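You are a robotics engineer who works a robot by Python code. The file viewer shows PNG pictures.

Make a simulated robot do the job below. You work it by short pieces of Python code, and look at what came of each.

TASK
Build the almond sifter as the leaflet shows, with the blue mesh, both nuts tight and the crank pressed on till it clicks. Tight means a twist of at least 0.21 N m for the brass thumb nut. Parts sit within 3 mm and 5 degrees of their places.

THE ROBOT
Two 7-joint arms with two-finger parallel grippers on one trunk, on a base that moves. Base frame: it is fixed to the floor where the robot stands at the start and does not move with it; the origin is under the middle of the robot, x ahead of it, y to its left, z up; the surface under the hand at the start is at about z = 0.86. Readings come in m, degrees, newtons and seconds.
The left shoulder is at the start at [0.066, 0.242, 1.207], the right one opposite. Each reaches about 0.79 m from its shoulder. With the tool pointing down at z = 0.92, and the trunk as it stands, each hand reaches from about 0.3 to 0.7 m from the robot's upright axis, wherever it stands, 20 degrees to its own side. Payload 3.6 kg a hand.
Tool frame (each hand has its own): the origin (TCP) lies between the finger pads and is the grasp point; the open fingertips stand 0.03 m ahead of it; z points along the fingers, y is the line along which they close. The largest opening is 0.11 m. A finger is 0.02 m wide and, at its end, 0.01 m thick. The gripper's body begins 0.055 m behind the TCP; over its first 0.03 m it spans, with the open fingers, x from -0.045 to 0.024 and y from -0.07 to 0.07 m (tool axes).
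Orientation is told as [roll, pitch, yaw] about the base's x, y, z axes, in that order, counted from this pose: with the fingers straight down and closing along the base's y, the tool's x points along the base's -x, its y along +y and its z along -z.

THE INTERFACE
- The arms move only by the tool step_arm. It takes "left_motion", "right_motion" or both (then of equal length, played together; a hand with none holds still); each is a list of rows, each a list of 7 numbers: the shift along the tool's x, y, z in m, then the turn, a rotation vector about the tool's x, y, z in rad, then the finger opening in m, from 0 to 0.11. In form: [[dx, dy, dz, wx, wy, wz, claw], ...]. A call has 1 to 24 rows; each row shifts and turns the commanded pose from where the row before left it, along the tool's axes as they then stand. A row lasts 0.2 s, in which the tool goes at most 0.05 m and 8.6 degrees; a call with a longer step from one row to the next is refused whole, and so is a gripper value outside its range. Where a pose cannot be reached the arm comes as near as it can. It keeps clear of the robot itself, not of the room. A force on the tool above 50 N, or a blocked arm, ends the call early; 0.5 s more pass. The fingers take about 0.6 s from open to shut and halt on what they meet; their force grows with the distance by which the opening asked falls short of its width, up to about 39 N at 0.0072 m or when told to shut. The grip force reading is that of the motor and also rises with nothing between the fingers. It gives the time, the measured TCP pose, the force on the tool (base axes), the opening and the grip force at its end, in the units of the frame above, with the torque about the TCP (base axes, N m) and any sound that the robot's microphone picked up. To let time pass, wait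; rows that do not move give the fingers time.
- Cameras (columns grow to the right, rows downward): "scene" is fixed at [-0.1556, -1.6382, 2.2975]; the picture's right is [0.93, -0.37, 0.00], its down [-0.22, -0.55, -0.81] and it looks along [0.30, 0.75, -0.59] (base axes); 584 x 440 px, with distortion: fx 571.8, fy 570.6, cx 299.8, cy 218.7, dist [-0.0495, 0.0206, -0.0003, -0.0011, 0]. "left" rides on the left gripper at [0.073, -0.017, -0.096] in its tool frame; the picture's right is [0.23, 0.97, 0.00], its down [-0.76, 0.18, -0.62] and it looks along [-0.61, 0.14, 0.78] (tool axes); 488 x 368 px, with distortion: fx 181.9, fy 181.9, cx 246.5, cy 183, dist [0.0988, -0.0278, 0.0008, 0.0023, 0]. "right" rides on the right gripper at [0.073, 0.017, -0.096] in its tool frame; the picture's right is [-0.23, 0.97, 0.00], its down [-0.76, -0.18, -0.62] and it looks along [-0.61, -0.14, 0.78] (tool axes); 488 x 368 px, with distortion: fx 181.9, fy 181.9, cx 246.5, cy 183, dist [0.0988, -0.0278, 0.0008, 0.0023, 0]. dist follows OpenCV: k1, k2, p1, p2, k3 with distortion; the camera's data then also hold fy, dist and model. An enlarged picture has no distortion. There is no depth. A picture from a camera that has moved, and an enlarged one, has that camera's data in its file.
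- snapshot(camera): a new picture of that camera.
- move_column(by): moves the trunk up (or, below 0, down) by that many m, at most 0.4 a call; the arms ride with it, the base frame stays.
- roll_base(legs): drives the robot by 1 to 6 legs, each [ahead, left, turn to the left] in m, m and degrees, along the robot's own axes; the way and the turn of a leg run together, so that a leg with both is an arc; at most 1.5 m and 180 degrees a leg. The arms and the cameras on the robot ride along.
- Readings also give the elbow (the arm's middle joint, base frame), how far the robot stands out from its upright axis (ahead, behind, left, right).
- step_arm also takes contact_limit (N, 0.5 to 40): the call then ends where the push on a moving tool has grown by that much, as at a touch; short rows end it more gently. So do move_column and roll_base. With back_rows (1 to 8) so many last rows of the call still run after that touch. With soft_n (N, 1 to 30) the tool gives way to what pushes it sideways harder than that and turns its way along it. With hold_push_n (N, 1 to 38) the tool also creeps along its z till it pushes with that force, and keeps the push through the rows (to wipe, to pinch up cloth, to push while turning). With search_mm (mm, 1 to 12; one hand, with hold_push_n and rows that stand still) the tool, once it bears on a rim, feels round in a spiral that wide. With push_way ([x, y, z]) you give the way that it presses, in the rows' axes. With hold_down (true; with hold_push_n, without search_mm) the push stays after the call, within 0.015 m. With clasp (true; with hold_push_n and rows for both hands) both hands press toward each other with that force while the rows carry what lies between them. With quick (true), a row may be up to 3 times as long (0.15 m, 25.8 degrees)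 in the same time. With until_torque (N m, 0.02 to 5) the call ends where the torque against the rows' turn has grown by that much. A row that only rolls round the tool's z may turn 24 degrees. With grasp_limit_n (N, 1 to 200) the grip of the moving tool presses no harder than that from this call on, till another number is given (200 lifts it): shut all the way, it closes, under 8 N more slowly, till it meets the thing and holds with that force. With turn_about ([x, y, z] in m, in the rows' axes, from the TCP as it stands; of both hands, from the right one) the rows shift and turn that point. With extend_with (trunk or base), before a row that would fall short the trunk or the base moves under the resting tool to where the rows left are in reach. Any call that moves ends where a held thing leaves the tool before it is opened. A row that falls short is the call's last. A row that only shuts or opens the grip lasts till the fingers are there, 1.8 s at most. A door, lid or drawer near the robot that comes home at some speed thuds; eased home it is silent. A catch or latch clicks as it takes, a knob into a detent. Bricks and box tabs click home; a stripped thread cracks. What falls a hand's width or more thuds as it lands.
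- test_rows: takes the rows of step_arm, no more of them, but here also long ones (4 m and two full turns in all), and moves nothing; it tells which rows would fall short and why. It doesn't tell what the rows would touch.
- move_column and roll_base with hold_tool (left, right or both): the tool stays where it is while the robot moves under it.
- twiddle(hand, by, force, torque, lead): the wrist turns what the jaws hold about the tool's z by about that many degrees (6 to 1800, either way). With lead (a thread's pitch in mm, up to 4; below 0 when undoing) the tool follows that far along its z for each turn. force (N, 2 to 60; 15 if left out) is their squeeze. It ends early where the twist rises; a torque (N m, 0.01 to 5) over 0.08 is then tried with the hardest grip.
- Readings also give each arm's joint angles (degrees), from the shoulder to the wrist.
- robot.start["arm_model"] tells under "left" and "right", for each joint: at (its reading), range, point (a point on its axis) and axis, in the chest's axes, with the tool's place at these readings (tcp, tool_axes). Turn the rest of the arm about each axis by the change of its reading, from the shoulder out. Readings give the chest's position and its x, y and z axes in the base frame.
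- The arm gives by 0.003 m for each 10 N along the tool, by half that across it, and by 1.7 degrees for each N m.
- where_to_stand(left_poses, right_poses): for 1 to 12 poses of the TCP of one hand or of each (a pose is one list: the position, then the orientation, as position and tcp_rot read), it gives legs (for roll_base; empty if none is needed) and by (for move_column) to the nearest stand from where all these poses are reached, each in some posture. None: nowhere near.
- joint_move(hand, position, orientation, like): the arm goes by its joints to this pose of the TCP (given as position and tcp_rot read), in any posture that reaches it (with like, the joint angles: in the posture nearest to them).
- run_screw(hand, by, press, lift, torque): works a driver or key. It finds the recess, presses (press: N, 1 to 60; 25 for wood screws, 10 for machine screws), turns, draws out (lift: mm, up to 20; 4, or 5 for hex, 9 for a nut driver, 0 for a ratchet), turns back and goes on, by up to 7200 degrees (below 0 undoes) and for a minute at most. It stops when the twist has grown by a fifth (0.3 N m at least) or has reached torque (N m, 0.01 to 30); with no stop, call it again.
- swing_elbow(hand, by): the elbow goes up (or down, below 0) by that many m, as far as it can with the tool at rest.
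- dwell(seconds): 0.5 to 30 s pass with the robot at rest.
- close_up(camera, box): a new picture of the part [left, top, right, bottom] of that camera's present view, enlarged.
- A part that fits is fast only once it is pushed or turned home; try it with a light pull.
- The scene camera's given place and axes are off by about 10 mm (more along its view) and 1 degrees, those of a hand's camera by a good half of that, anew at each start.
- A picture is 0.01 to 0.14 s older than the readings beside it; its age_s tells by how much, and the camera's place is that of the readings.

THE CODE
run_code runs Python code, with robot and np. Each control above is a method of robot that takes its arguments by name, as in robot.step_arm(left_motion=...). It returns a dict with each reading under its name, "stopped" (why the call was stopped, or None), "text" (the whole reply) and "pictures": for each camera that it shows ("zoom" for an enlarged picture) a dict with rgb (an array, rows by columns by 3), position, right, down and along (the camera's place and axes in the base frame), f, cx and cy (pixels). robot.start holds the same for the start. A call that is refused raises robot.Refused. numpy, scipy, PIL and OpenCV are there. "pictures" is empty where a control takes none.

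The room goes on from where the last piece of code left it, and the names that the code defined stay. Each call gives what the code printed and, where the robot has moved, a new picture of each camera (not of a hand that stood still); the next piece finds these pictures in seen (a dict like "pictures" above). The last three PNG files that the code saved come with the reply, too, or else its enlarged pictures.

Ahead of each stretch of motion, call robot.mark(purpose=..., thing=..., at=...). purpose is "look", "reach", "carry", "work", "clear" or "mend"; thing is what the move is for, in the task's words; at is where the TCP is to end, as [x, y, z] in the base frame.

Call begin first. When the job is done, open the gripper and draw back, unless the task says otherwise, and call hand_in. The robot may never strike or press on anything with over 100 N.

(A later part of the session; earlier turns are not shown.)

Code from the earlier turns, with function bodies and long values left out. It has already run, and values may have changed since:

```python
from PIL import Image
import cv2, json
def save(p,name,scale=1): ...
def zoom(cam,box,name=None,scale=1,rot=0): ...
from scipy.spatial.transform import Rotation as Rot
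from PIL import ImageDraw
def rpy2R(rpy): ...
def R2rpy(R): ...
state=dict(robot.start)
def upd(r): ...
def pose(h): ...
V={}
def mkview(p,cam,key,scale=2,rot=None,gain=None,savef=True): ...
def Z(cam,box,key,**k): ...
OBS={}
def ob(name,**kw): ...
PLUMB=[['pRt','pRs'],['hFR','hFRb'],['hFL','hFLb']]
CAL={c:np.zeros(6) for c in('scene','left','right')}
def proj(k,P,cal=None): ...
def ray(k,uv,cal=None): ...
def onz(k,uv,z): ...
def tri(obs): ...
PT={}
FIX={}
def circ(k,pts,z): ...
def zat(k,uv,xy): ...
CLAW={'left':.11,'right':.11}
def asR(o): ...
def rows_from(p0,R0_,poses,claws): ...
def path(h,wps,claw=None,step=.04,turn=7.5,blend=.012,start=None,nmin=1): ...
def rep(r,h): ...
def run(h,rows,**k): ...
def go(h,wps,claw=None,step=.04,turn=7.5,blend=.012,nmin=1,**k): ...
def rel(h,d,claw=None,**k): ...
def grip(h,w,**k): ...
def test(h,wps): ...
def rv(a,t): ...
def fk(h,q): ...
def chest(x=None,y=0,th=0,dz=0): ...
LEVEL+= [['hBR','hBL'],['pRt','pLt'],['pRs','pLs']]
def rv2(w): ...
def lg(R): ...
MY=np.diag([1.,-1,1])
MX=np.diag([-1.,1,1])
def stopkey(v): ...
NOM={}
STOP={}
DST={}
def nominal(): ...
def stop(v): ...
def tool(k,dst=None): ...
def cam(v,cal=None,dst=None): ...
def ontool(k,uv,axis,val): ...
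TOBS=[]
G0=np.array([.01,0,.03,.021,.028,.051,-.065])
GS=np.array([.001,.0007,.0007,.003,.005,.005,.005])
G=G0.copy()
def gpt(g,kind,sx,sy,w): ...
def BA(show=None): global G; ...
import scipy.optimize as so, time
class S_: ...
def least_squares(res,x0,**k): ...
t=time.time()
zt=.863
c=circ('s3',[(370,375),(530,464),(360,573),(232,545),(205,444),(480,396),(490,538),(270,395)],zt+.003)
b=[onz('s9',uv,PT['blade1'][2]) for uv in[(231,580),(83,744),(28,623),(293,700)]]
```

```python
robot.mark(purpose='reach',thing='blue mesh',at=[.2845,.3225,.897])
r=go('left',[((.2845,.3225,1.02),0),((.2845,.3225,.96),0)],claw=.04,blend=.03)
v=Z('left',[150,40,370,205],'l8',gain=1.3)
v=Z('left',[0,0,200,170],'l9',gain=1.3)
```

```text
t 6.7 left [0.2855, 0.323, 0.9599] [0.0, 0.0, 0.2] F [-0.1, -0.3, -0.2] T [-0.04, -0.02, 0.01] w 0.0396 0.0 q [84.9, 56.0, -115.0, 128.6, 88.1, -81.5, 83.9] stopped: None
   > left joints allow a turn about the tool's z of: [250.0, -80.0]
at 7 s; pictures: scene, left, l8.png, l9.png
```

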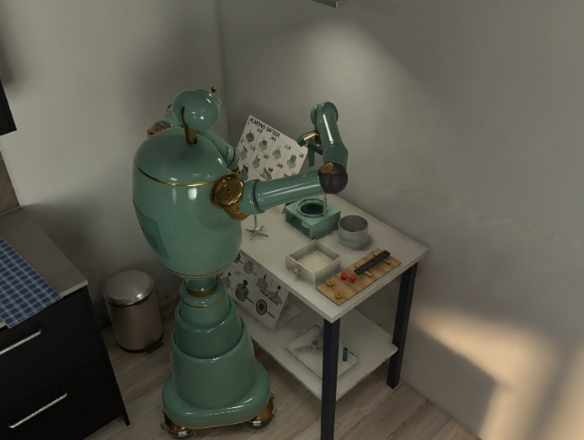

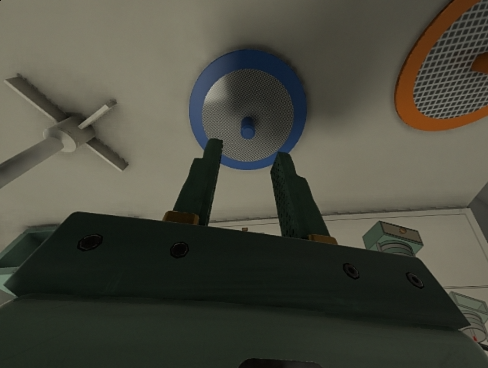

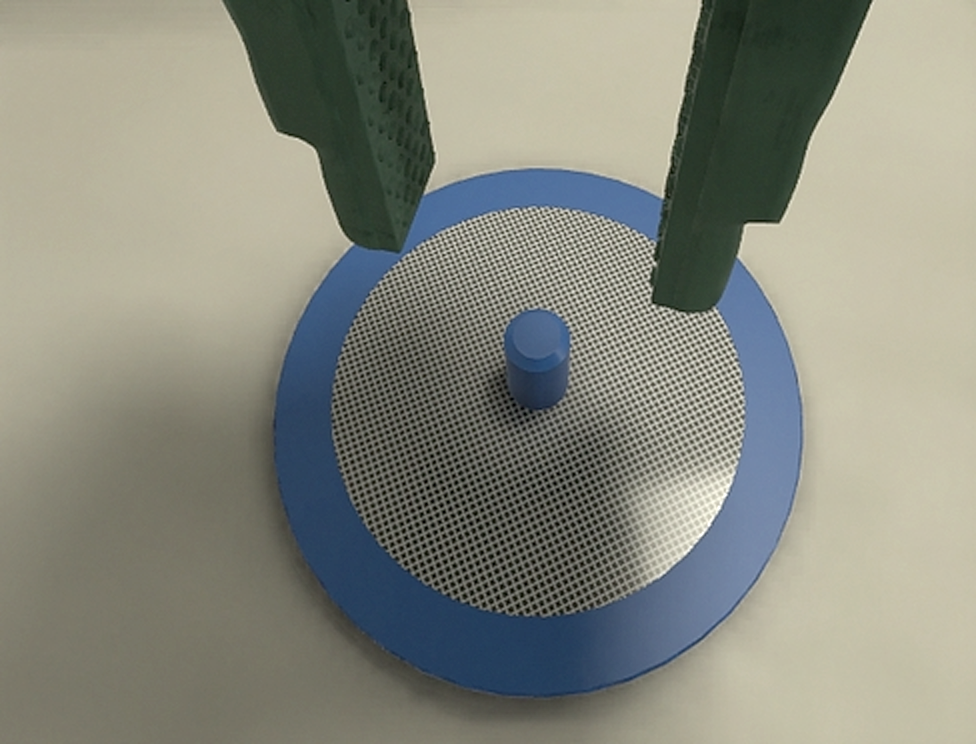

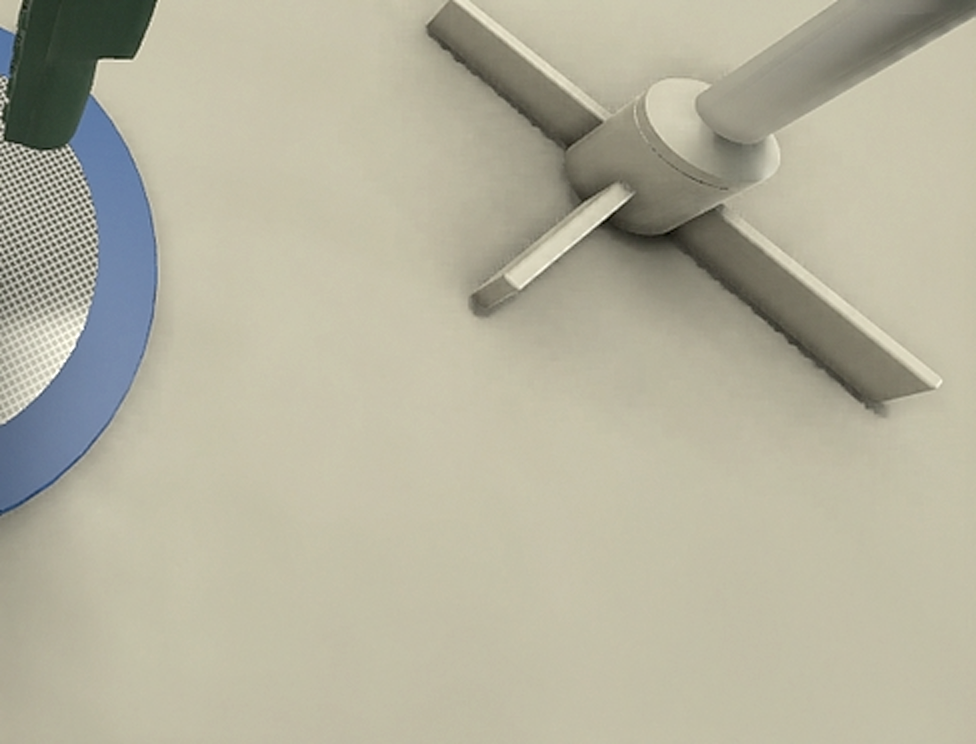

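```python
ob('pin',l8=(538,334),s3=(355,416))
ob('blade2',l9=(513,281),s9=(28,623),s3=(492,647)); ob('blade3',l9=(938,384),s9=(83,744)); ob('blade1',s9=(231,580))
ob('blade2b',l9=(478,310),s9=(28,656)); ob('blade3b',l9=(881,406),s9=(83,777))
LEVEL+=[['blade1','blade2','blade3'],['blade2b','blade3b']]
for kind,sx,sy,uv in[('t',1,1,(401,252)),('t',-1,1,(435,162)),('t',1,-1,(652,302))]: TOBS.append(('l8','l8',kind,sx,sy,.0396,np.array(uv,float)))
BA(show=['pin','blade1','blade2','blade3','blade2b','blade3b','pLs','pRs'])
for z in(.862,.863,.864): print(z,circ('l8',[(540,168),(274,430),(802,430),(540,695),(340,258),(750,270)],z),circ('l8',[(540,207),(331,410),(745,410),(540,616)],z))
print(tool('l8'))
```

```text
scene [-3.  -4.6 -0.8] [-0.11 -0.7  -0.03] sd [2.9 3.1 3.1] [0.08 0.08 0.06]
left [1.2 1.4 4.2] [0.78 0.13 0.58] sd [0.2 0.7 1. ] [0.09 0.07 0.06]
right [-2.4 -1.1  7.5] [ 0.19 -0.41 -0.46] sd [0.2 0.7 1. ] [0.09 0.08 0.06]
G [ 0.0094  0.001   0.0293  0.0231  0.0252  0.046  -0.0648] cost 129.49431755984165 229
tool res [0.7, 1.9, 0.4, 0.2, 1.5, 1.4, 1.0, 1.3, 2.0, 1.9, 1.8, 1.8, 0.6, 0.5, 0.7, 2.0, 1.5, 1.0, 0.6, 1.3, 0.5, 1.9, 0.9, 1.4, 0.6, 0.7, 0.9, 1.2, 1.4]
l7 [-0.1 -0.  -0. ] [ 0.07  0.01 -0.02]
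r5 [ 0.1 -0.2 -0.2] [-0.02 -0.02 -0.06]
l3 [0.1 0.3 0.2] [-0.02 -0.04 -0.05]
l9 [-0.3 -0.1 -0.1] [ 0.01  0.02 -0.04]
r3 [0.2 0.1 0.1] [ 0.14  0.01 -0.01]
pRs [0.5945 0.0695 1.0259] [0.6 0.4 1.3] {'s2': 0.9, 'r2': 1.6, 'l2': 2.0, 'l5': 0.5, 'l6': 0.2, 's9': 0.9}
blade1 [0.3696 0.1916 0.8746] [0.6 0.6 1.3] {'s3': 1.4, 'l3': 2.0, 's9': 1.2}
pLs [0.5463 0.2088 1.026 ] [0.6 0.5 1.3] {'l2': 0.9, 'r5': 0.9, 'l5': 0.9}
pin [0.2843 0.3225 0.8894] [0.7 0.6 1.6] {'l8': 0.0, 's3': 0.0}
blade2 [0.2955 0.1953 0.8746] [0.5 0.5 1.3] {'l9': 0.8, 's9': 1.5, 's3': 0.6}
blade3 [0.2929 0.1218 0.8746] [0.6 0.7 1.3] {'l9': 0.2, 's9': 0.3}
blade2b [0.2941 0.1951 0.8605] [0.6 0.6 1.4] {'l9': 0.6, 's9': 1.6}
blade3b [0.292  0.1207 0.8606] [0.6 0.7 1.4] {'l9': 0.6, 's9': 1.2}
0.862 (array([0.2853, 0.3229]), np.float64(0.0601), np.float64(0.0002)) (array([0.2852, 0.323 ]), np.float64(0.0473), np.float64(0.00011))
0.863 (array([0.285 , 0.3228]), np.float64(0.0598), np.float64(0.0002)) (array([0.2848, 0.3229]), np.float64(0.0471), np.float64(0.00011))
0.864 (array([0.2846, 0.3227]), np.float64(0.0595), np.float64(0.0002)) (array([0.2844, 0.3228]), np.float64(0.0468), np.float64(0.00011))
(array([0.2851, 0.3226, 0.9596]), array([[-1.    , -0.0035, -0.0002],
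       [-0.0035,  1.    ,  0.0002],
       [ 0.0002,  0.0002, -1.    ]]))
at 7 s; pictures: none, as the robot has not moved
```

```python
r=rel('left',np.array([.2845,.3227,.8975])-tool('l8')[0],claw=.03,step=.025)
r=grip('left',0.0)
v=Z('left',[100,20,400,245],'l10',gain=1.3)
```

```text
t 8.0 left [0.2839, 0.3239, 0.8968] [0.0, 0.0, 0.2] F [1.0, 0.7, -0.1] T [0.01, 0.0, -0.02] w 0.03 0.1 q [75.6, 52.8, -115.9, 120.8, 77.9, -74.6, 81.6] stopped: None
   > left joints allow a turn about the tool's z of: [260.0, -90.0]
t 8.6 left [0.2827, 0.3239, 0.8976] [0.0, 0.0, 0.2] F [0.6, -0.3, 1.1] T [0.05, -0.06, 0.01] w 0.0123 39.0 q [75.6, 52.8, -115.8, 120.7, 78.0, -74.6, 81.5] stopped: None
   > left_mean force: [-0.26, 0.12, 0.27]
   > right_mean force: [-0.03, 0.28, -0.14]
   > left joints allow a turn about the tool's z of: [260.0, -90.0]
at 9 s; pictures: scene, left, l10.png
```

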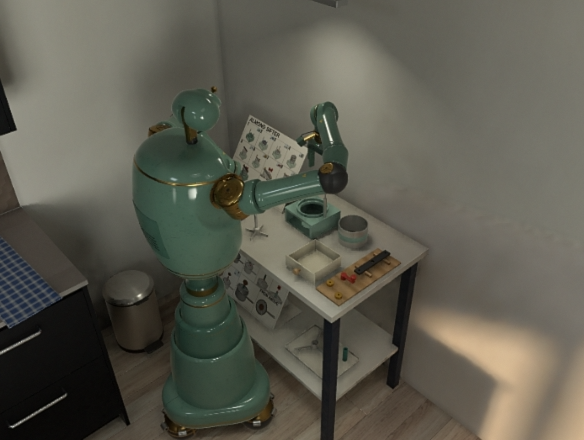

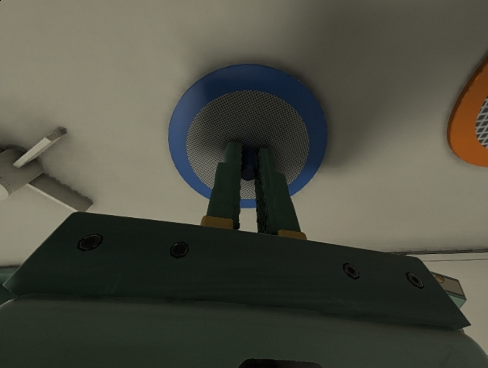

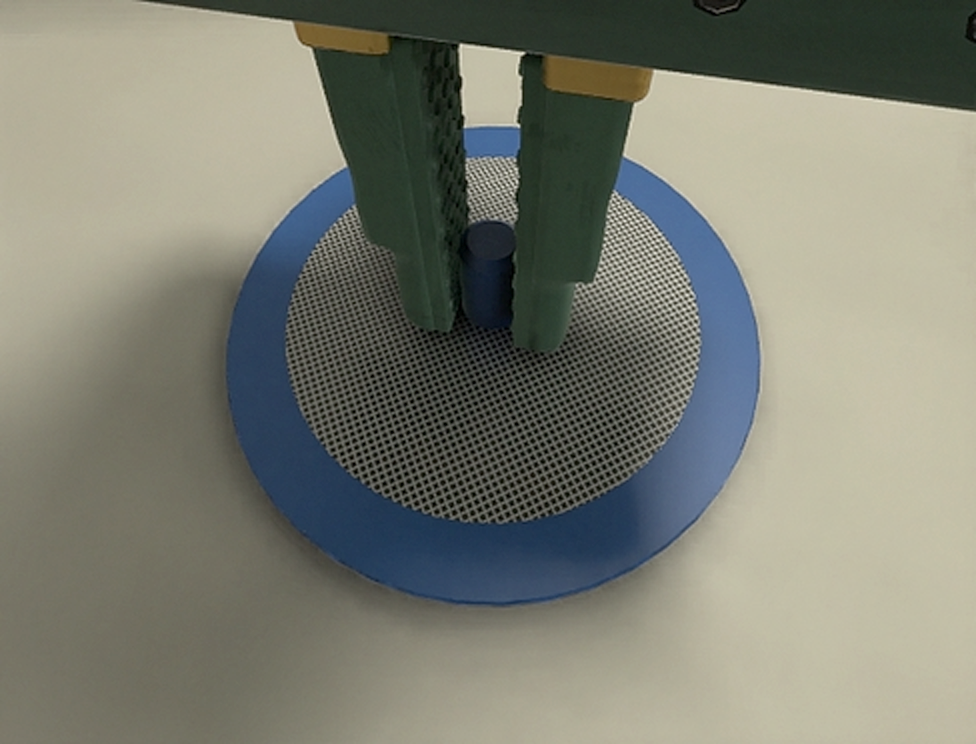

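```python
C=(PT['pLs']+PT['pRs'])[:2]/2; d=(PT['pLs']-PT['pRs']); HY=np.degrees(np.arctan2(-d[0],d[1])); print(C,HY,np.linalg.norm(d))
robot.mark(purpose='carry',thing='blue mesh',at=[*C,.972])
r=go('left',[((.29,.32,.98),0),((.42,.24,1.10),-4),((*C,1.105),-10)],blend=.025)
v=Z('left',[130,50,370,230],'l11',gain=1.3)
v=Z('scene',[265,150,365,245],'s11',gain=1.6)
```

```text
[0.5704 0.1392] 19.067765687411306 0.14747550456894706
t 11.7 left [0.5693, 0.1345, 1.1063] [0.2, 0.0, -10.4] F [-0.7, -0.3, -1.0] T [0.01, -0.02, 0.01] w 0.0123 39.2 q [96.5, -3.2, -98.5, 56.2, 128.9, -102.1, 62.3] stopped: None
   > left joints allow a turn about the tool's z of: [250.0, -130.0]
at 12 s; pictures: scene, left, l11.png, s11.png
```

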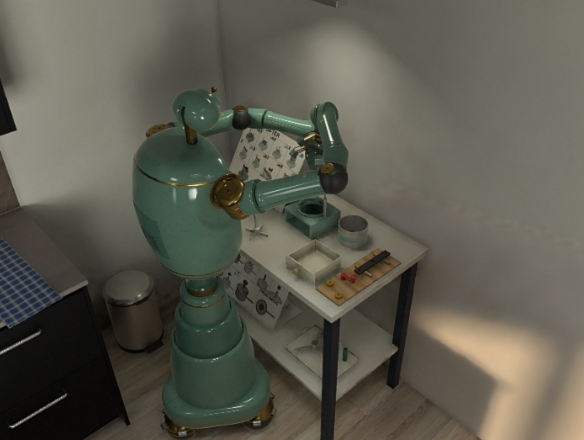

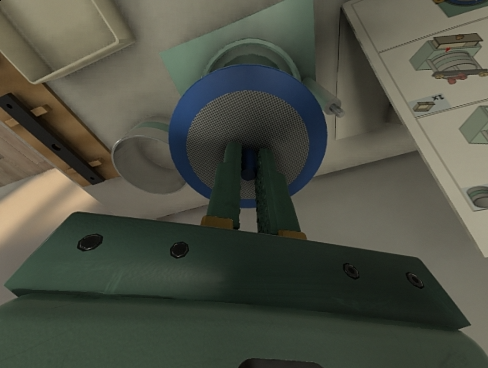

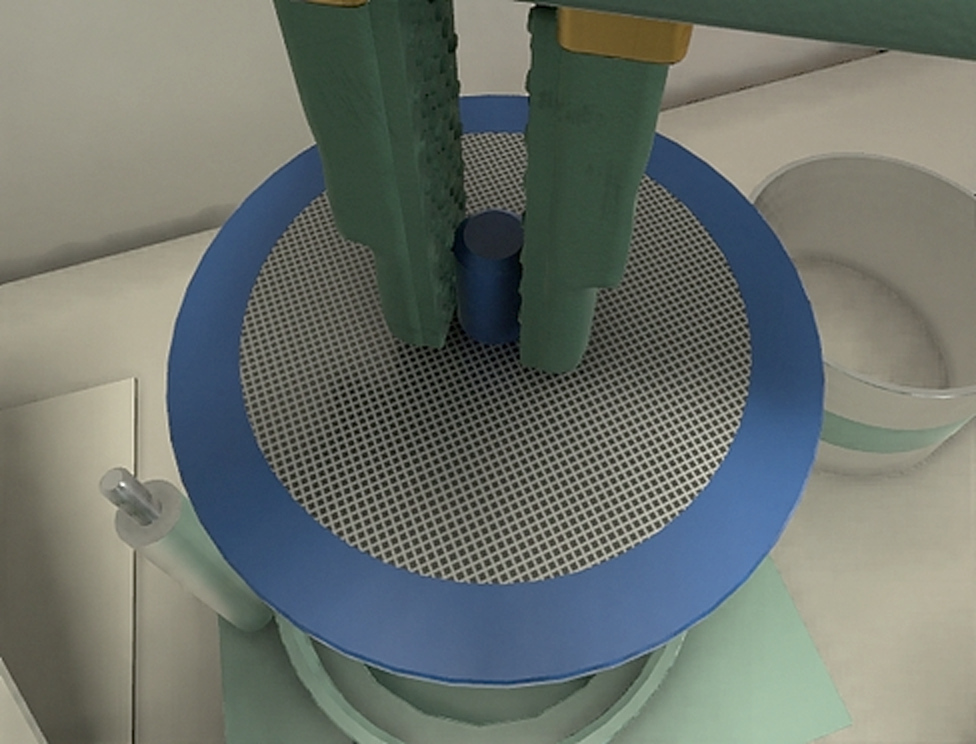

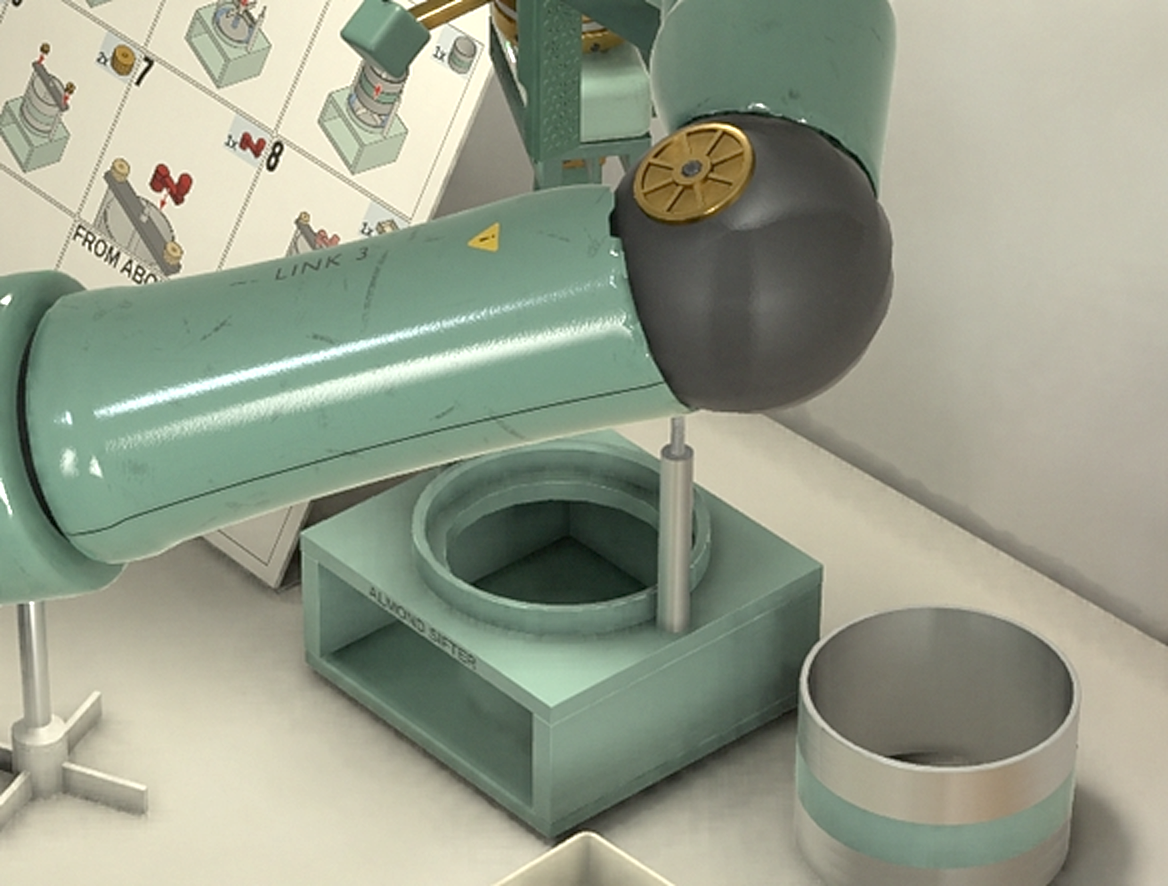

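```python
ob('pLt',l11=(115,478));ob('pLs',l11=(148,513));ob('hFR',l11=(852,724))
BA(show=['pLs','pRs','pLt','hFR'])
print(tool('l11')[0],R2rpy(tool('l11')[1]),tool('l10')[0],R2rpy(tool('l10')[1]))
from scipy.ndimage import map_coordinates
def edgefit(k,c,R,r,angs,win=8,sign=0,chan=None,free=(0,1,5),show=None,it=3):
    # fit a 3D circle (centre c, frame R, radius r) to image edges. params: dx,dy,dz,rx,ry,dr
    im=V[k]['img'].astype(float); im=cv2.GaussianBlur(im,(0,0),1.5)
    if chan is not None: im=(im@np.array(chan,float))[...,None]
    a=np.radians(np.array(angs,float)); x=np.zeros(6); free=list(free)
    def pts(x,dr=0): return proj(k,c+R@x[:3]+((r+x[5]+dr)*np.c_[np.cos(a),np.sin(a),0*a])@(R@rv2(np.array([x[3],x[4],0]))).T)
    for i in range(it):
        p=pts(x);n=pts(x,1e-4)-p
        a+=1e-3;t=pts(x)-p;a-=1e-3;m=np.c_[t[:,1],-t[:,0]];m/=np.linalg.norm(m,axis=1)[:,None];n=m*np.sign((m*n).sum(1))[:,None]
        w=win if i==0 else max(3,win/2); s=np.arange(-w,w+.01,.25); q=p[:,None]+s[None,:,None]*n[:,None]
        pr=np.stack([map_coordinates(im[...,j],[q[...,1],q[...,0]],order=3,mode='nearest') for j in range(im.shape[2])],-1); g=np.gradient(pr,axis=1)
        g=np.linalg.norm(g,axis=2) if sign==0 else sign*g.sum(2)
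        e=p+s[g.argmax(1)][:,None]*n
        def res(y):
            z=x.copy();z[free]=y;return ((pts(z)-e)*n).sum(1)
        sol=so.least_squares(res,x[free],loss='cauchy',f_scale=.7,x_scale=.001);x[free]=sol.x
    if show:
        b=Image.fromarray(V[k]['img']);d=ImageDraw.Draw(b)
        for u in pts(x): d.ellipse([u[0]-1.5,u[1]-1.5,u[0]+1.5,u[1]+1.5],fill='red')
        b.save(show)
    return c+R@x[:3],round(r+x[5],5),np.degrees(x[3:5]).round(2),round(float(np.median(abs(sol.fun))),2)
for k in('l10','l11'):
    tp,tR=tool(k)
    for free in((0,1,5),(0,1,2,3,4)):
        o=edgefit(k,tp+tR@[0,0,.0335],tR,.0595,list(range(-135,136,3))+[170,172,174],win=14,sign=-1,chan=[-1,0,1],free=free); print(k,tR.T@(o[0]-tp),o[1:])
print(ontool('l11',(493,234),2,.008))
for k in('l2','l5','s9','r5'):
  for z in(.947,.949):
    print(k,z,edgefit(k,np.r_[C,z],np.eye(3),.0607,range(0,360,4),win=5))
```

```text
scene [-3.1 -5.  -0.2] [-0.12 -0.7  -0.02] sd [2.8 3.1 2.9] [0.07 0.07 0.06]
left [1.1 1.3 4. ] [0.79 0.13 0.58] sd [0.2 0.7 1. ] [0.09 0.07 0.06]
right [-2.3 -1.2  7.4] [ 0.19 -0.41 -0.46] sd [0.2 0.7 1. ] [0.09 0.07 0.06]
G [ 0.0094  0.001   0.0294  0.0231  0.0253  0.046  -0.0647] cost 133.05503450168547 235
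tool res [0.6, 1.9, 0.4, 0.2, 1.5, 1.4, 1.0, 1.2, 1.9, 1.9, 1.8, 1.9, 0.7, 0.5, 0.8, 2.1, 1.5, 1.1, 0.6, 1.4, 0.6, 1.9, 1.0, 1.4, 0.6, 0.6, 0.9, 1.2, 1.4]
l7 [-0.1 -0.1 -0.1] [ 0.06  0.02 -0.04]
r5 [ 0.1 -0.2 -0.2] [-0.02 -0.01 -0.06]
l3 [0.1 0.2 0.2] [-0.03 -0.03 -0.06]
l11 [ 0.1  0.1 -0. ] [ 0.01 -0.04  0.03]
l9 [-0.3 -0.1 -0.1] [ 0.    0.02 -0.04]
r3 [0.1 0.1 0.1] [ 0.15  0.01 -0.01]
pRs [0.5943 0.0694 1.0261] [0.5 0.4 1.3] {'s2': 0.9, 'r2': 1.6, 'l2': 2.0, 'l5': 0.6, 'l6': 0.2, 's9': 0.9}
hFR [0.5231 0.033  0.9356] [0.5 0.4 1.3] {'r2': 3.6, 'l2': 0.4, 's9': 1.5, 'r5': 1.6, 'l5': 1.3, 'l6': 0.8, 'l11': 0.7}
pLt [0.5463 0.2087 1.0459] [0.5 0.4 1.3] {'l2': 1.2, 'r5': 1.4, 'l5': 1.5, 'l11': 1.8}
pLs [0.5462 0.2088 1.0261] [0.5 0.4 1.3] {'l2': 1.0, 'r5': 0.7, 'l5': 0.9, 'l11': 1.6}
[0.5693 0.1343 1.1057] [  0.2166  -0.0676 -10.3497] [0.283  0.3239 0.8972] [-0.0011  0.0348  0.2066]
l10 [-0.0017 -0.      0.0335] (np.float64(0.05975), array([0., 0.]), 0.25)
l10 [-0.0013 -0.0001  0.033 ] (np.float64(0.0595), array([0.03, 0.04]), 0.25)
l11 [-0.0018  0.0001  0.0335] (np.float64(0.05978), array([0., 0.]), 0.25)
l11 [-0.0014 -0.0001  0.0329] (np.float64(0.0595), array([-0.07,  0.08]), 0.23)
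[-0.0012  0.      0.008 ]
l2 0.947 (array([0.5709, 0.1392, 0.947 ]), np.float64(0.06044), array([0., 0.]), 0.02)
l2 0.949 (array([0.57  , 0.1389, 0.949 ]), np.float64(0.06012), array([0., 0.]), 0.01)
l5 0.947 (array([0.5705, 0.1389, 0.947 ]), np.float64(0.0604), array([0., 0.]), 0.24)
l5 0.949 (array([0.5699, 0.1392, 0.949 ]), np.float64(0.06016), array([0., 0.]), 0.24)
s9 0.947 (array([0.571 , 0.1413, 0.947 ]), np.float64(0.06021), array([0., 0.]), 0.3)
s9 0.949 (array([0.57  , 0.1386, 0.949 ]), np.float64(0.06012), array([0., 0.]), 0.29)
r5 0.947 (array([0.571 , 0.1394, 0.947 ]), np.float64(0.06092), array([0., 0.]), 0.64)
r5 0.949 (array([0.5704, 0.1383, 0.949 ]), np.float64(0.06065), array([0., 0.]), 0.68)
at 12 s; pictures: none, as the robot has not moved
```

```python
def est(h):
    p=robot.snapshot(camera=h)['pictures'][h]; v=mkview(p,h,'snap_%s_%.1f'%(h,state['t']),scale=1,savef=False); return tool(v)
ROWS=[]
def go(h,wps,claw=None,step=.04,turn=7.5,blend=.012,nmin=1,**k):
    rows=path(h,wps,claw,step,turn,blend,start=est(h),nmin=nmin); r=run(h,rows,**k); p,R=est(h)
    print('   est',p,R2rpy(R).round(2),'err',((p-np.array(wps[-1][0]))*1000).round(1)); return r
def rel(h,d,claw=None,**k): return go(h,[(est(h)[0]+np.array(d),None)],claw,**k)
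C=np.array([.5702,.139]); off=rpy2R([0,0,-10])@[-.0013,0,0]
t=np.r_[C,0]-off
r=go('left',[(t+[0,0,1.085],-10),(t+[0,0,.990],-10)],step=.02,blend=.004)
v=Z('left',[130,45,370,225],'l12',gain=1.3)
v=Z('scene',[275,175,350,232],'s12',gain=1.6)
v=Z('right',[285,45,435,165],'r12')
```

```text
t 13.6 left [0.5683, 0.1421, 0.9891] [-0.3, 0.1, -9.8] F [0.5, 0.2, -1.0] T [0.0, -0.04, 0.01] w 0.0123 38.6 q [83.5, -4.7, -100.6, 50.0, 115.6, -90.8, 54.7] stopped: None
   > left joints allow a turn about the tool's z of: [230.0, -130.0]
   est [0.5684 0.1423 0.9887] [-0.28  0.08 -9.8 ] err [-0.5  3.  -1.3]
at 14 s; pictures: scene, left, l12.png, s12.png, r12.png
```

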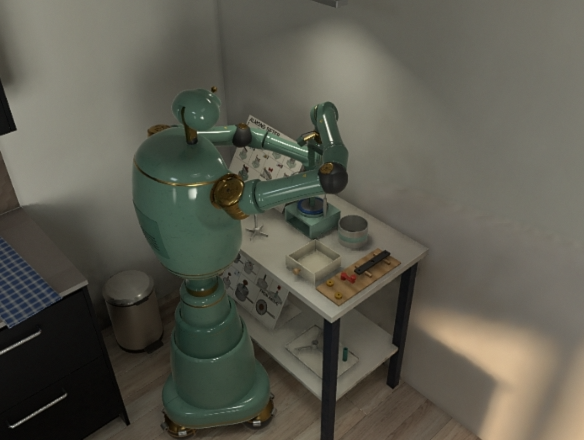

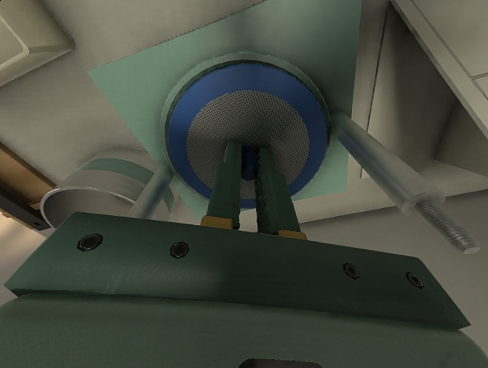

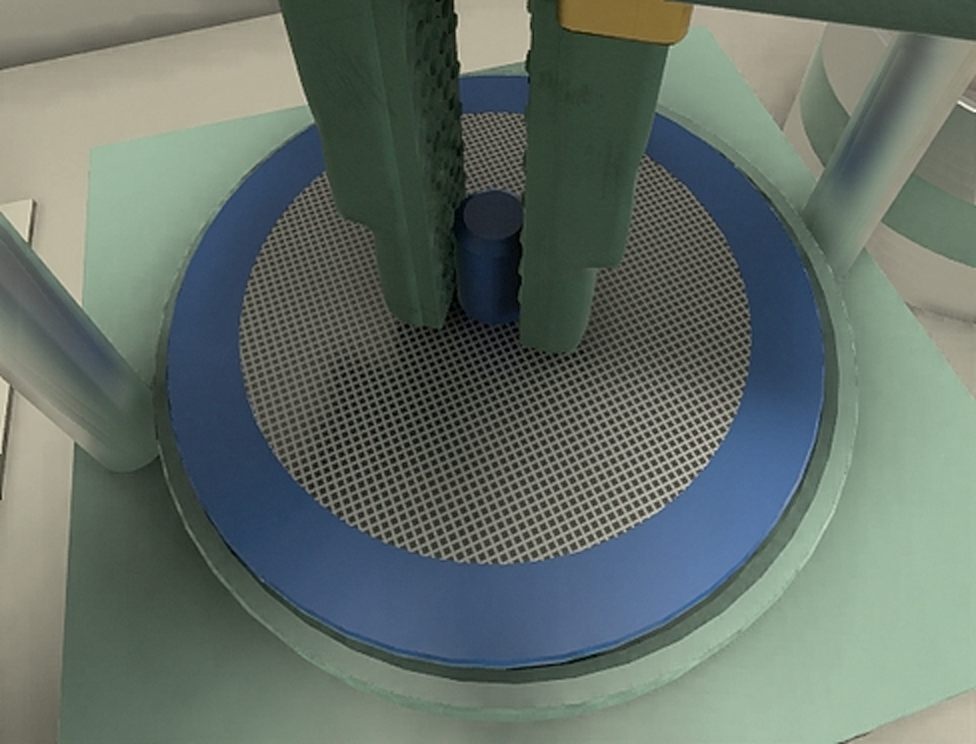

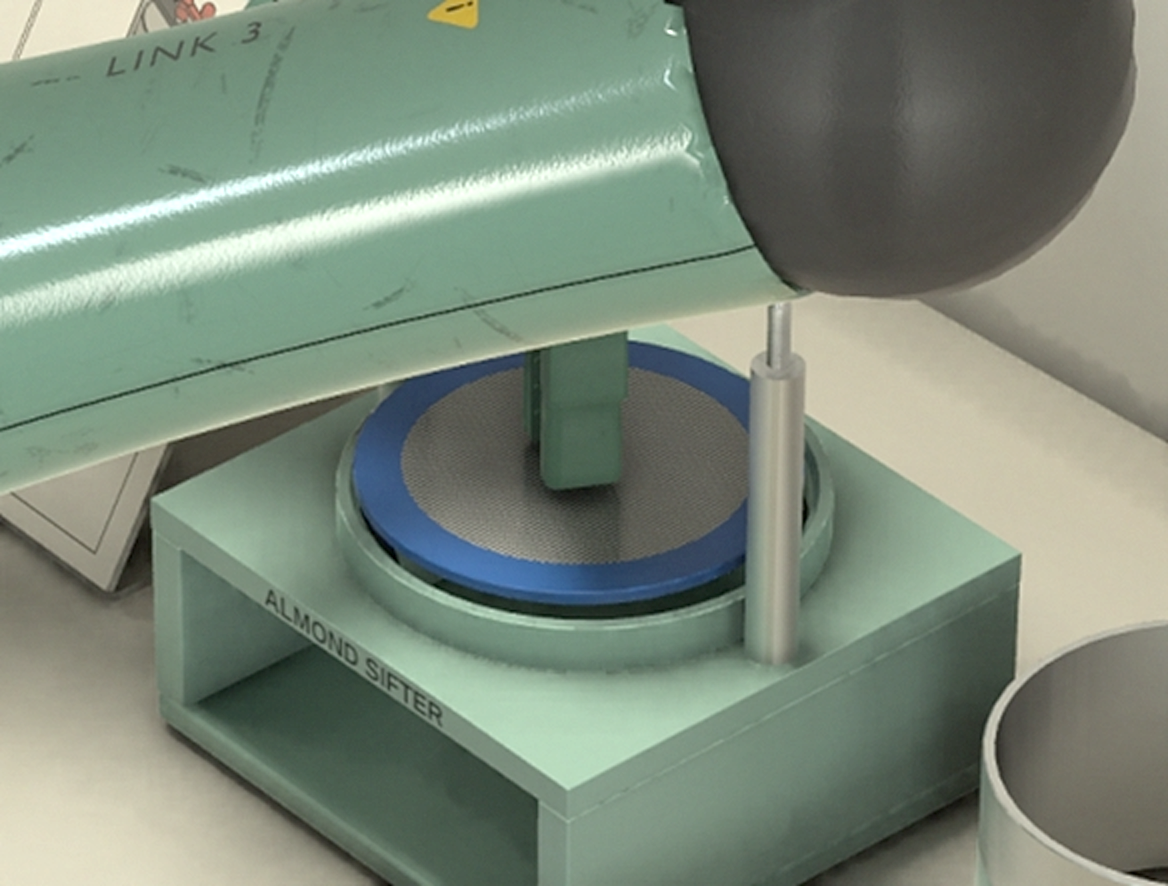

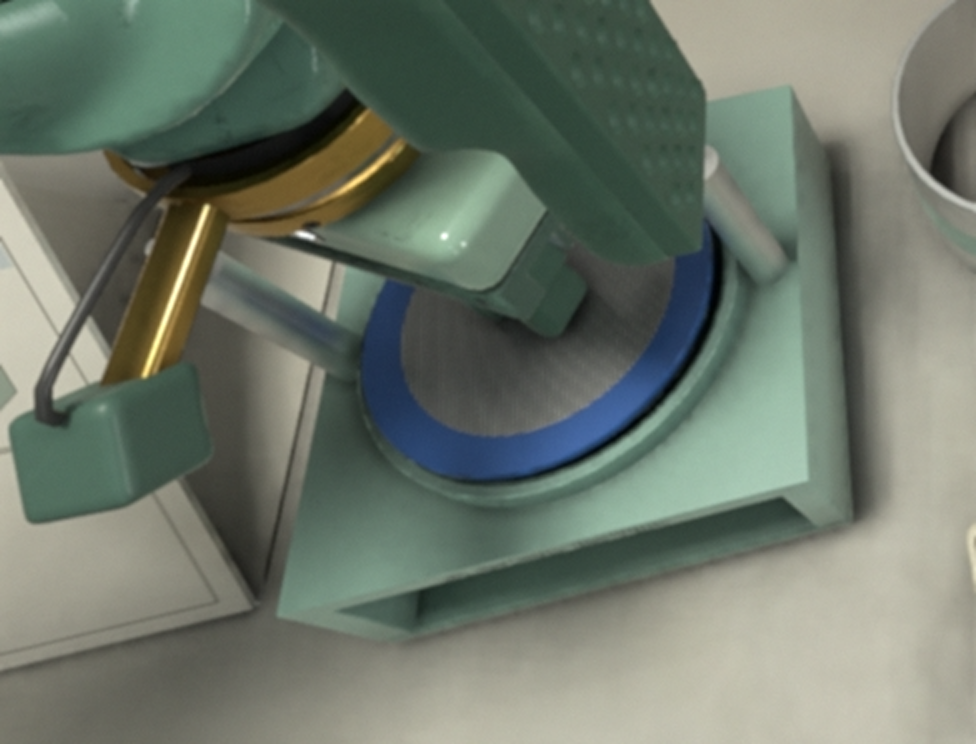

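```python
CMD={}
def run(h,rows,**k):
    if h not in CMD: CMD[h]=est(h)
    for i in range(0,len(rows),24):
        rr=rows[i:i+24]; r=robot.step_arm(**{h+'_motion':rr},**k); CLAW[h]=rr[-1][6]; rep(r,h)
        p,R=CMD[h]
        for w in rr: p=p+R@np.array(w[:3]);R=R@rv2(np.array(w[3:6],float))
        CMD[h]=(p,R)
        if r['stopped']: break
    q,S=est(h); print('   est',q,R2rpy(S).round(2),'minus cmd',((q-p)*1000).round(1),(R2rpy(S)-R2rpy(R)).round(2))
    g=1. if (r['stopped'] or 'hold_push_n' in k or 'soft_n' in k) else .25
    CMD[h]=(p+g*(q-p),R@rv2(g*Rot.from_matrix(R.T@S).as_rotvec()))
    return r
def go(h,wps,claw=None,step=.04,turn=7.5,blend=.012,nmin=1,**k):
    if h not in CMD: CMD[h]=est(h)
    return run(h,path(h,wps,claw,step,turn,blend,start=CMD[h],nmin=nmin),**k)
def rel(h,d,claw=None,w=(0,0,0),**k):
    if h not in CMD: CMD[h]=est(h)
    return go(h,[(CMD[h][0]+np.array(d),rv2(np.radians(np.array(w,float)))@CMD[h][1])],claw,**k)
def meshoff(k):
    tp,tR=tool(k); m=edgefit(k,tp+tR@[-.0013,0,.033],tR,.0595,list(range(-135,136,3)),win=10,sign=-1,chan=[-1,0,1],free=(0,1,2))
    g=edgefit(k,np.r_[C,.9487],np.eye(3),.0602,range(110,290,3),win=8,sign=1,chan=[1,1,0],free=(0,1),show='fit.png'); print(m,g,(g[0]-m[0])*1000); return g[0]-m[0]
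d=meshoff('l12')
print(onz('l12',(90,150),.9356),PT['hBL'])
r=rel('left',[d[0],d[1],-.001],nmin=2)
v=Z('left',[130,45,370,225],'l13',gain=1.3); d=meshoff('l13')
```

```text
(array([0.5697, 0.1419, 0.9559]), np.float64(0.0595), array([0., 0.]), 0.25) (array([0.5697, 0.1381, 0.9487]), np.float64(0.0602), array([0., 0.]), 1.55) [ 0.0317 -3.7508 -7.1542]
[0.618  0.2465 0.9356] [0.6178 0.245  0.9356]
t 14.5 left [0.5692, 0.1387, 0.9881] [-0.3, 0.2, -9.7] F [0.7, 0.0, -0.5] T [0.05, -0.01, 0.01] w 0.0123 38.5 q [83.2, -5.6, -100.5, 48.7, 115.6, -90.9, 54.4] stopped: None
   > left joints allow a turn about the tool's z of: [230.0, -130.0]
   est [0.5694 0.1386 0.9877] [-0.24  0.12 -9.75] minus cmd [ 1.   0.1 -0. ] [0.04 0.04 0.05]
(array([0.5706, 0.1382, 0.9548]), np.float64(0.0595), array([0., 0.]), 0.26) (array([0.5697, 0.1378, 0.9487]), np.float64(0.0602), array([0., 0.]), 1.35) [-0.9286 -0.4232 -6.0791]
at 14 s; pictures: scene, left, l13.png, fit.png
```

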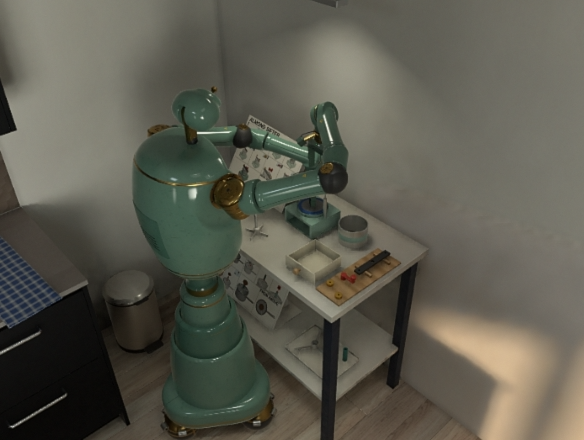

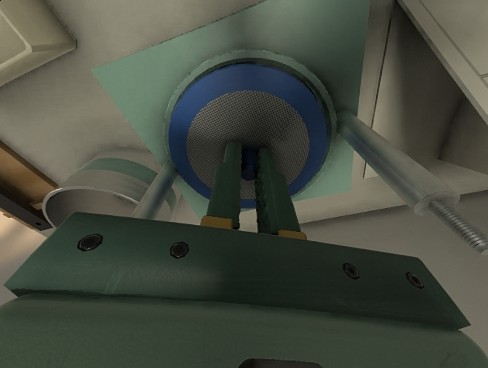

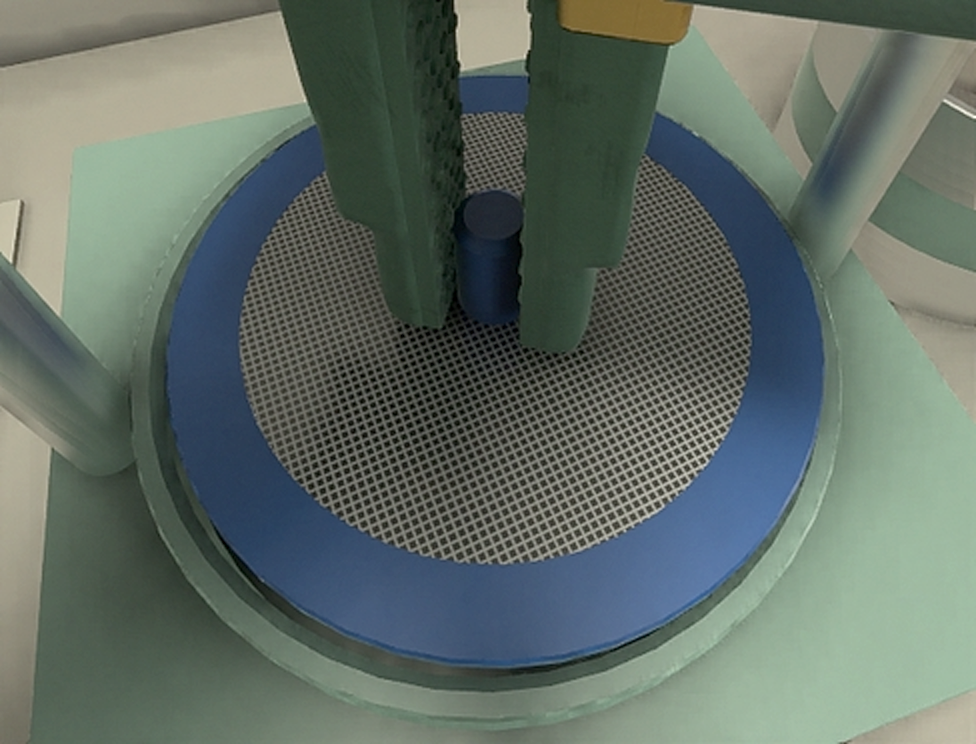

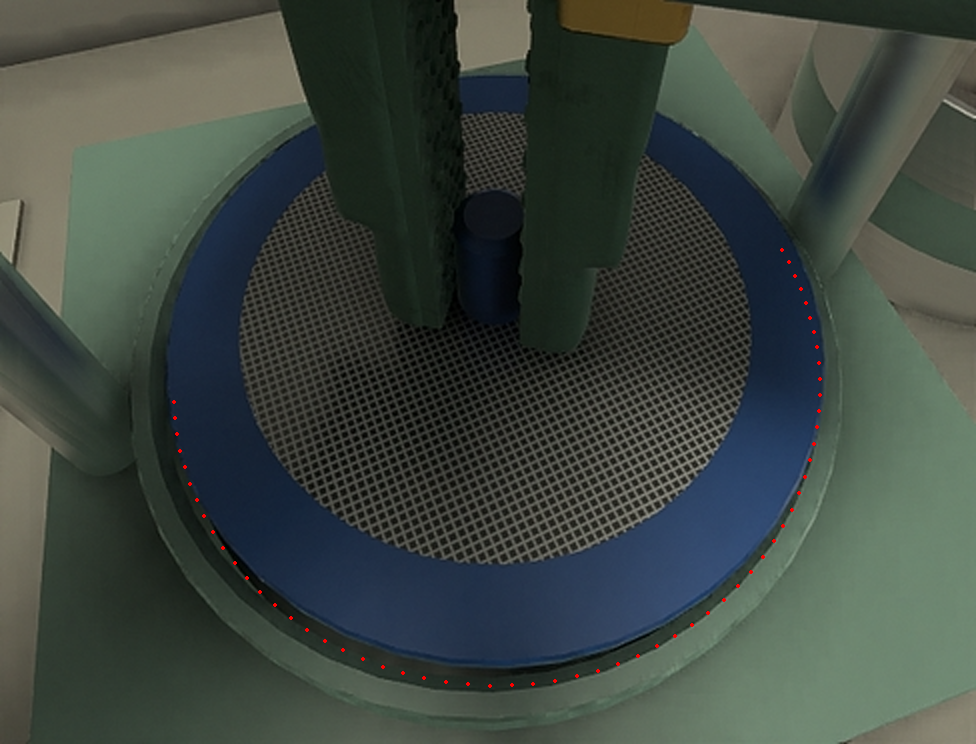

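```python
print(circ('l13',[(131,400),(842,380),(480,720),(183,225),(300,120)],.9487))
print(circ('l13',[(149,400),(480,691),(650,655),(760,565),(280,630)],.9487))
print(circ('l12',[(153,400),(858,370),(510,714),(750,165),(235,175)],.9487))
print(onz('l13',(73,150),.9356))
for k in('l2','l5','s9'): print(k,edgefit(k,np.r_[C,.9487],np.eye(3),.0655,range(0,360,4),win=5))
print(edgefit('l13',np.array([.570,.1398,.9487]),np.eye(3),.0608,range(50,250,3),win=8,sign=1,chan=[1,1,0],free=(0,1,2),show='fit.png'))
v=Z('left',[270,60,370,190],'a',gain=2);v=Z('left',[130,60,230,190],'b',gain=2)
```

```text
(array([0.5718, 0.1398]), np.float64(0.0664), np.float64(0.00018))
(array([0.5723, 0.1396]), np.float64(0.0637), np.float64(0.00011))
(array([0.5721, 0.1407]), np.float64(0.0667), np.float64(0.00062))
[0.6178 0.2464 0.9356]
l2 (array([0.5708, 0.1391, 0.9487]), np.float64(0.06573), array([0., 0.]), 0.25)
l5 (array([0.5705, 0.1389, 0.9487]), np.float64(0.06562), array([0., 0.]), 0.25)
s9 (array([0.5708, 0.1409, 0.9487]), np.float64(0.06569), array([0., 0.]), 0.46)
(array([0.569 , 0.1398, 0.9535]), np.float64(0.0608), array([0., 0.]), 0.23)
at 14 s; pictures: fit.png, a.png, b.png
```

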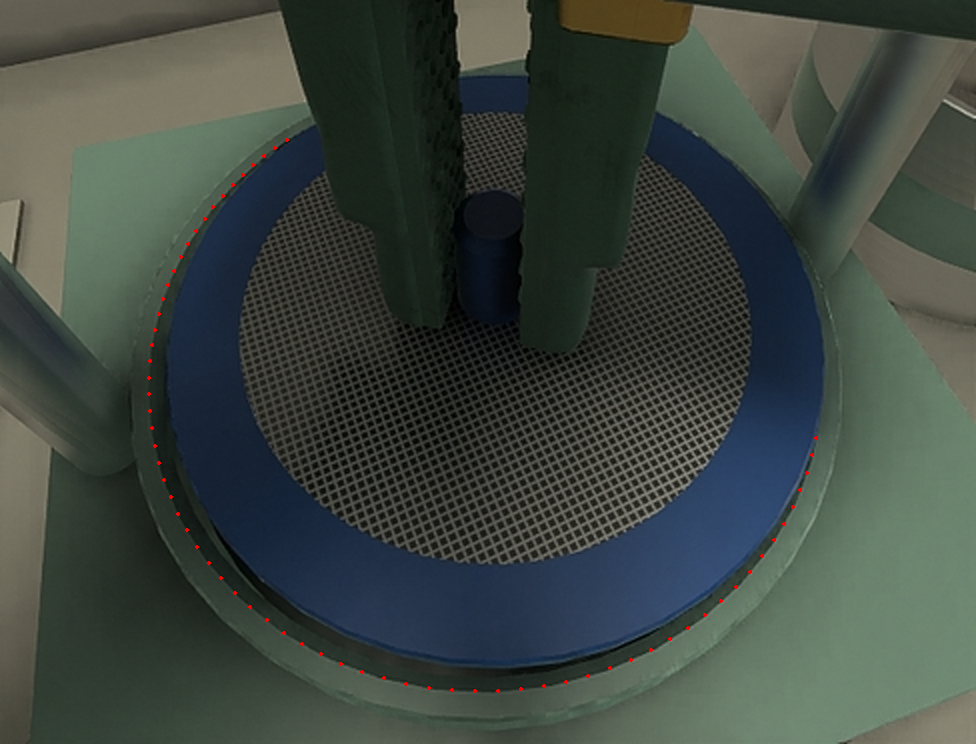

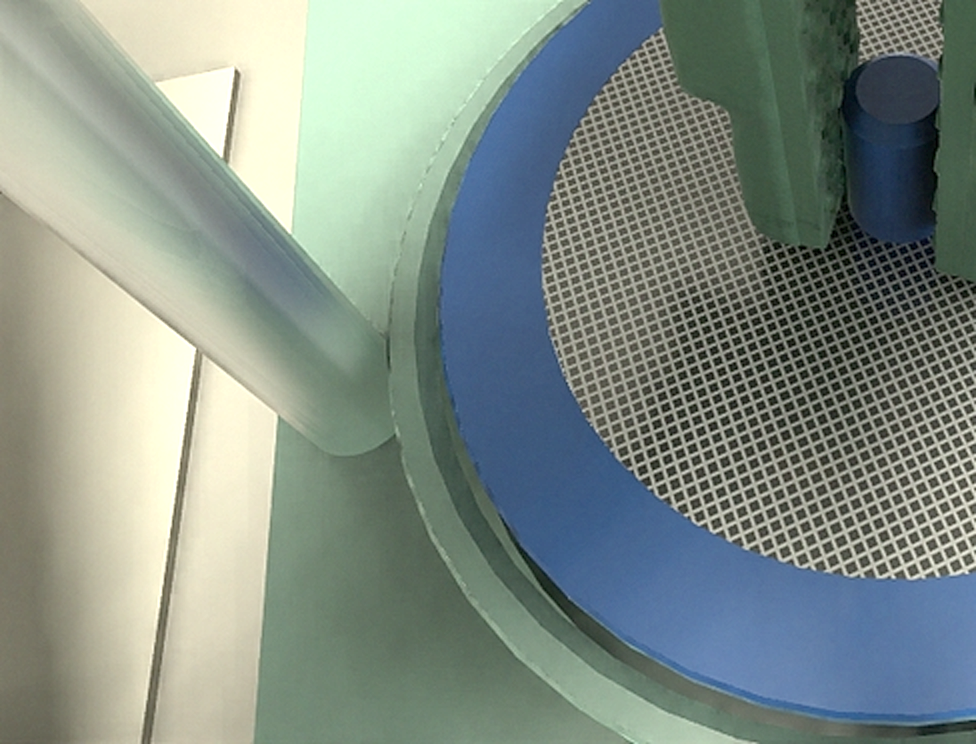

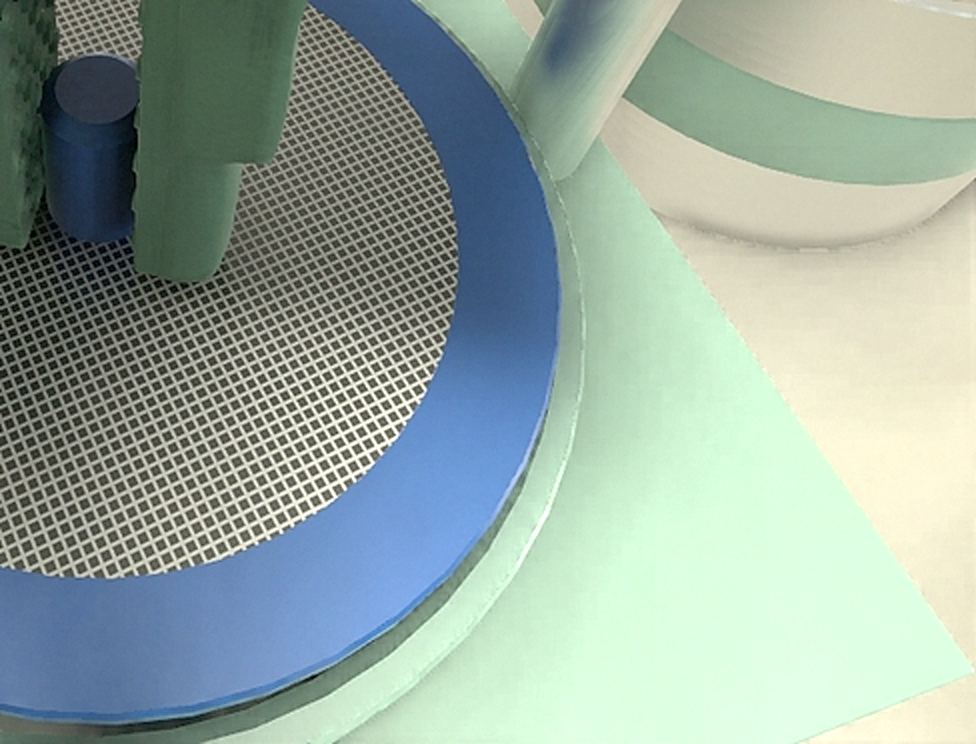

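```python
p=CMD['left'][0]
r=go('left',[(p+[.0002,.0012,-.002],-9.8),(p+[.0002,.0012,-.02],-9.8)],step=.002,blend=0,contact_limit=4)
v=Z('left',[130,45,370,225],'l14',gain=1.3)
v=Z('scene',[275,175,350,232],'s14',gain=1.6)
```

```text
t 17.2 left [0.5699, 0.1383, 0.9731] [0.3, 0.1, -9.7] F [-0.8, 0.8, 0.5] T [0.01, 0.04, 0.04] w 0.0123 38.9 q [81.6, -6.6, -100.8, 46.4, 113.9, -89.7, 53.1] stopped: stopped in row 11 (left hand): the force on the tool changed by as much as was asked; the commanded pose now lies on the row's line, as far along as the tool got
   > left joints allow a turn about the tool's z of: [220.0, -130.0]
   > stopped in row 11 (left hand): the force on the tool changed by as much as was asked; the commanded pose now lies on the row's line, as far along as the tool got
   est [0.57   0.1385 0.9731] [ 0.34  0.09 -9.76] minus cmd [ 1.1 -1.2  5.4] [0.34 0.09 0.04]
at 17 s; pictures: scene, left, l14.png, s14.png
```

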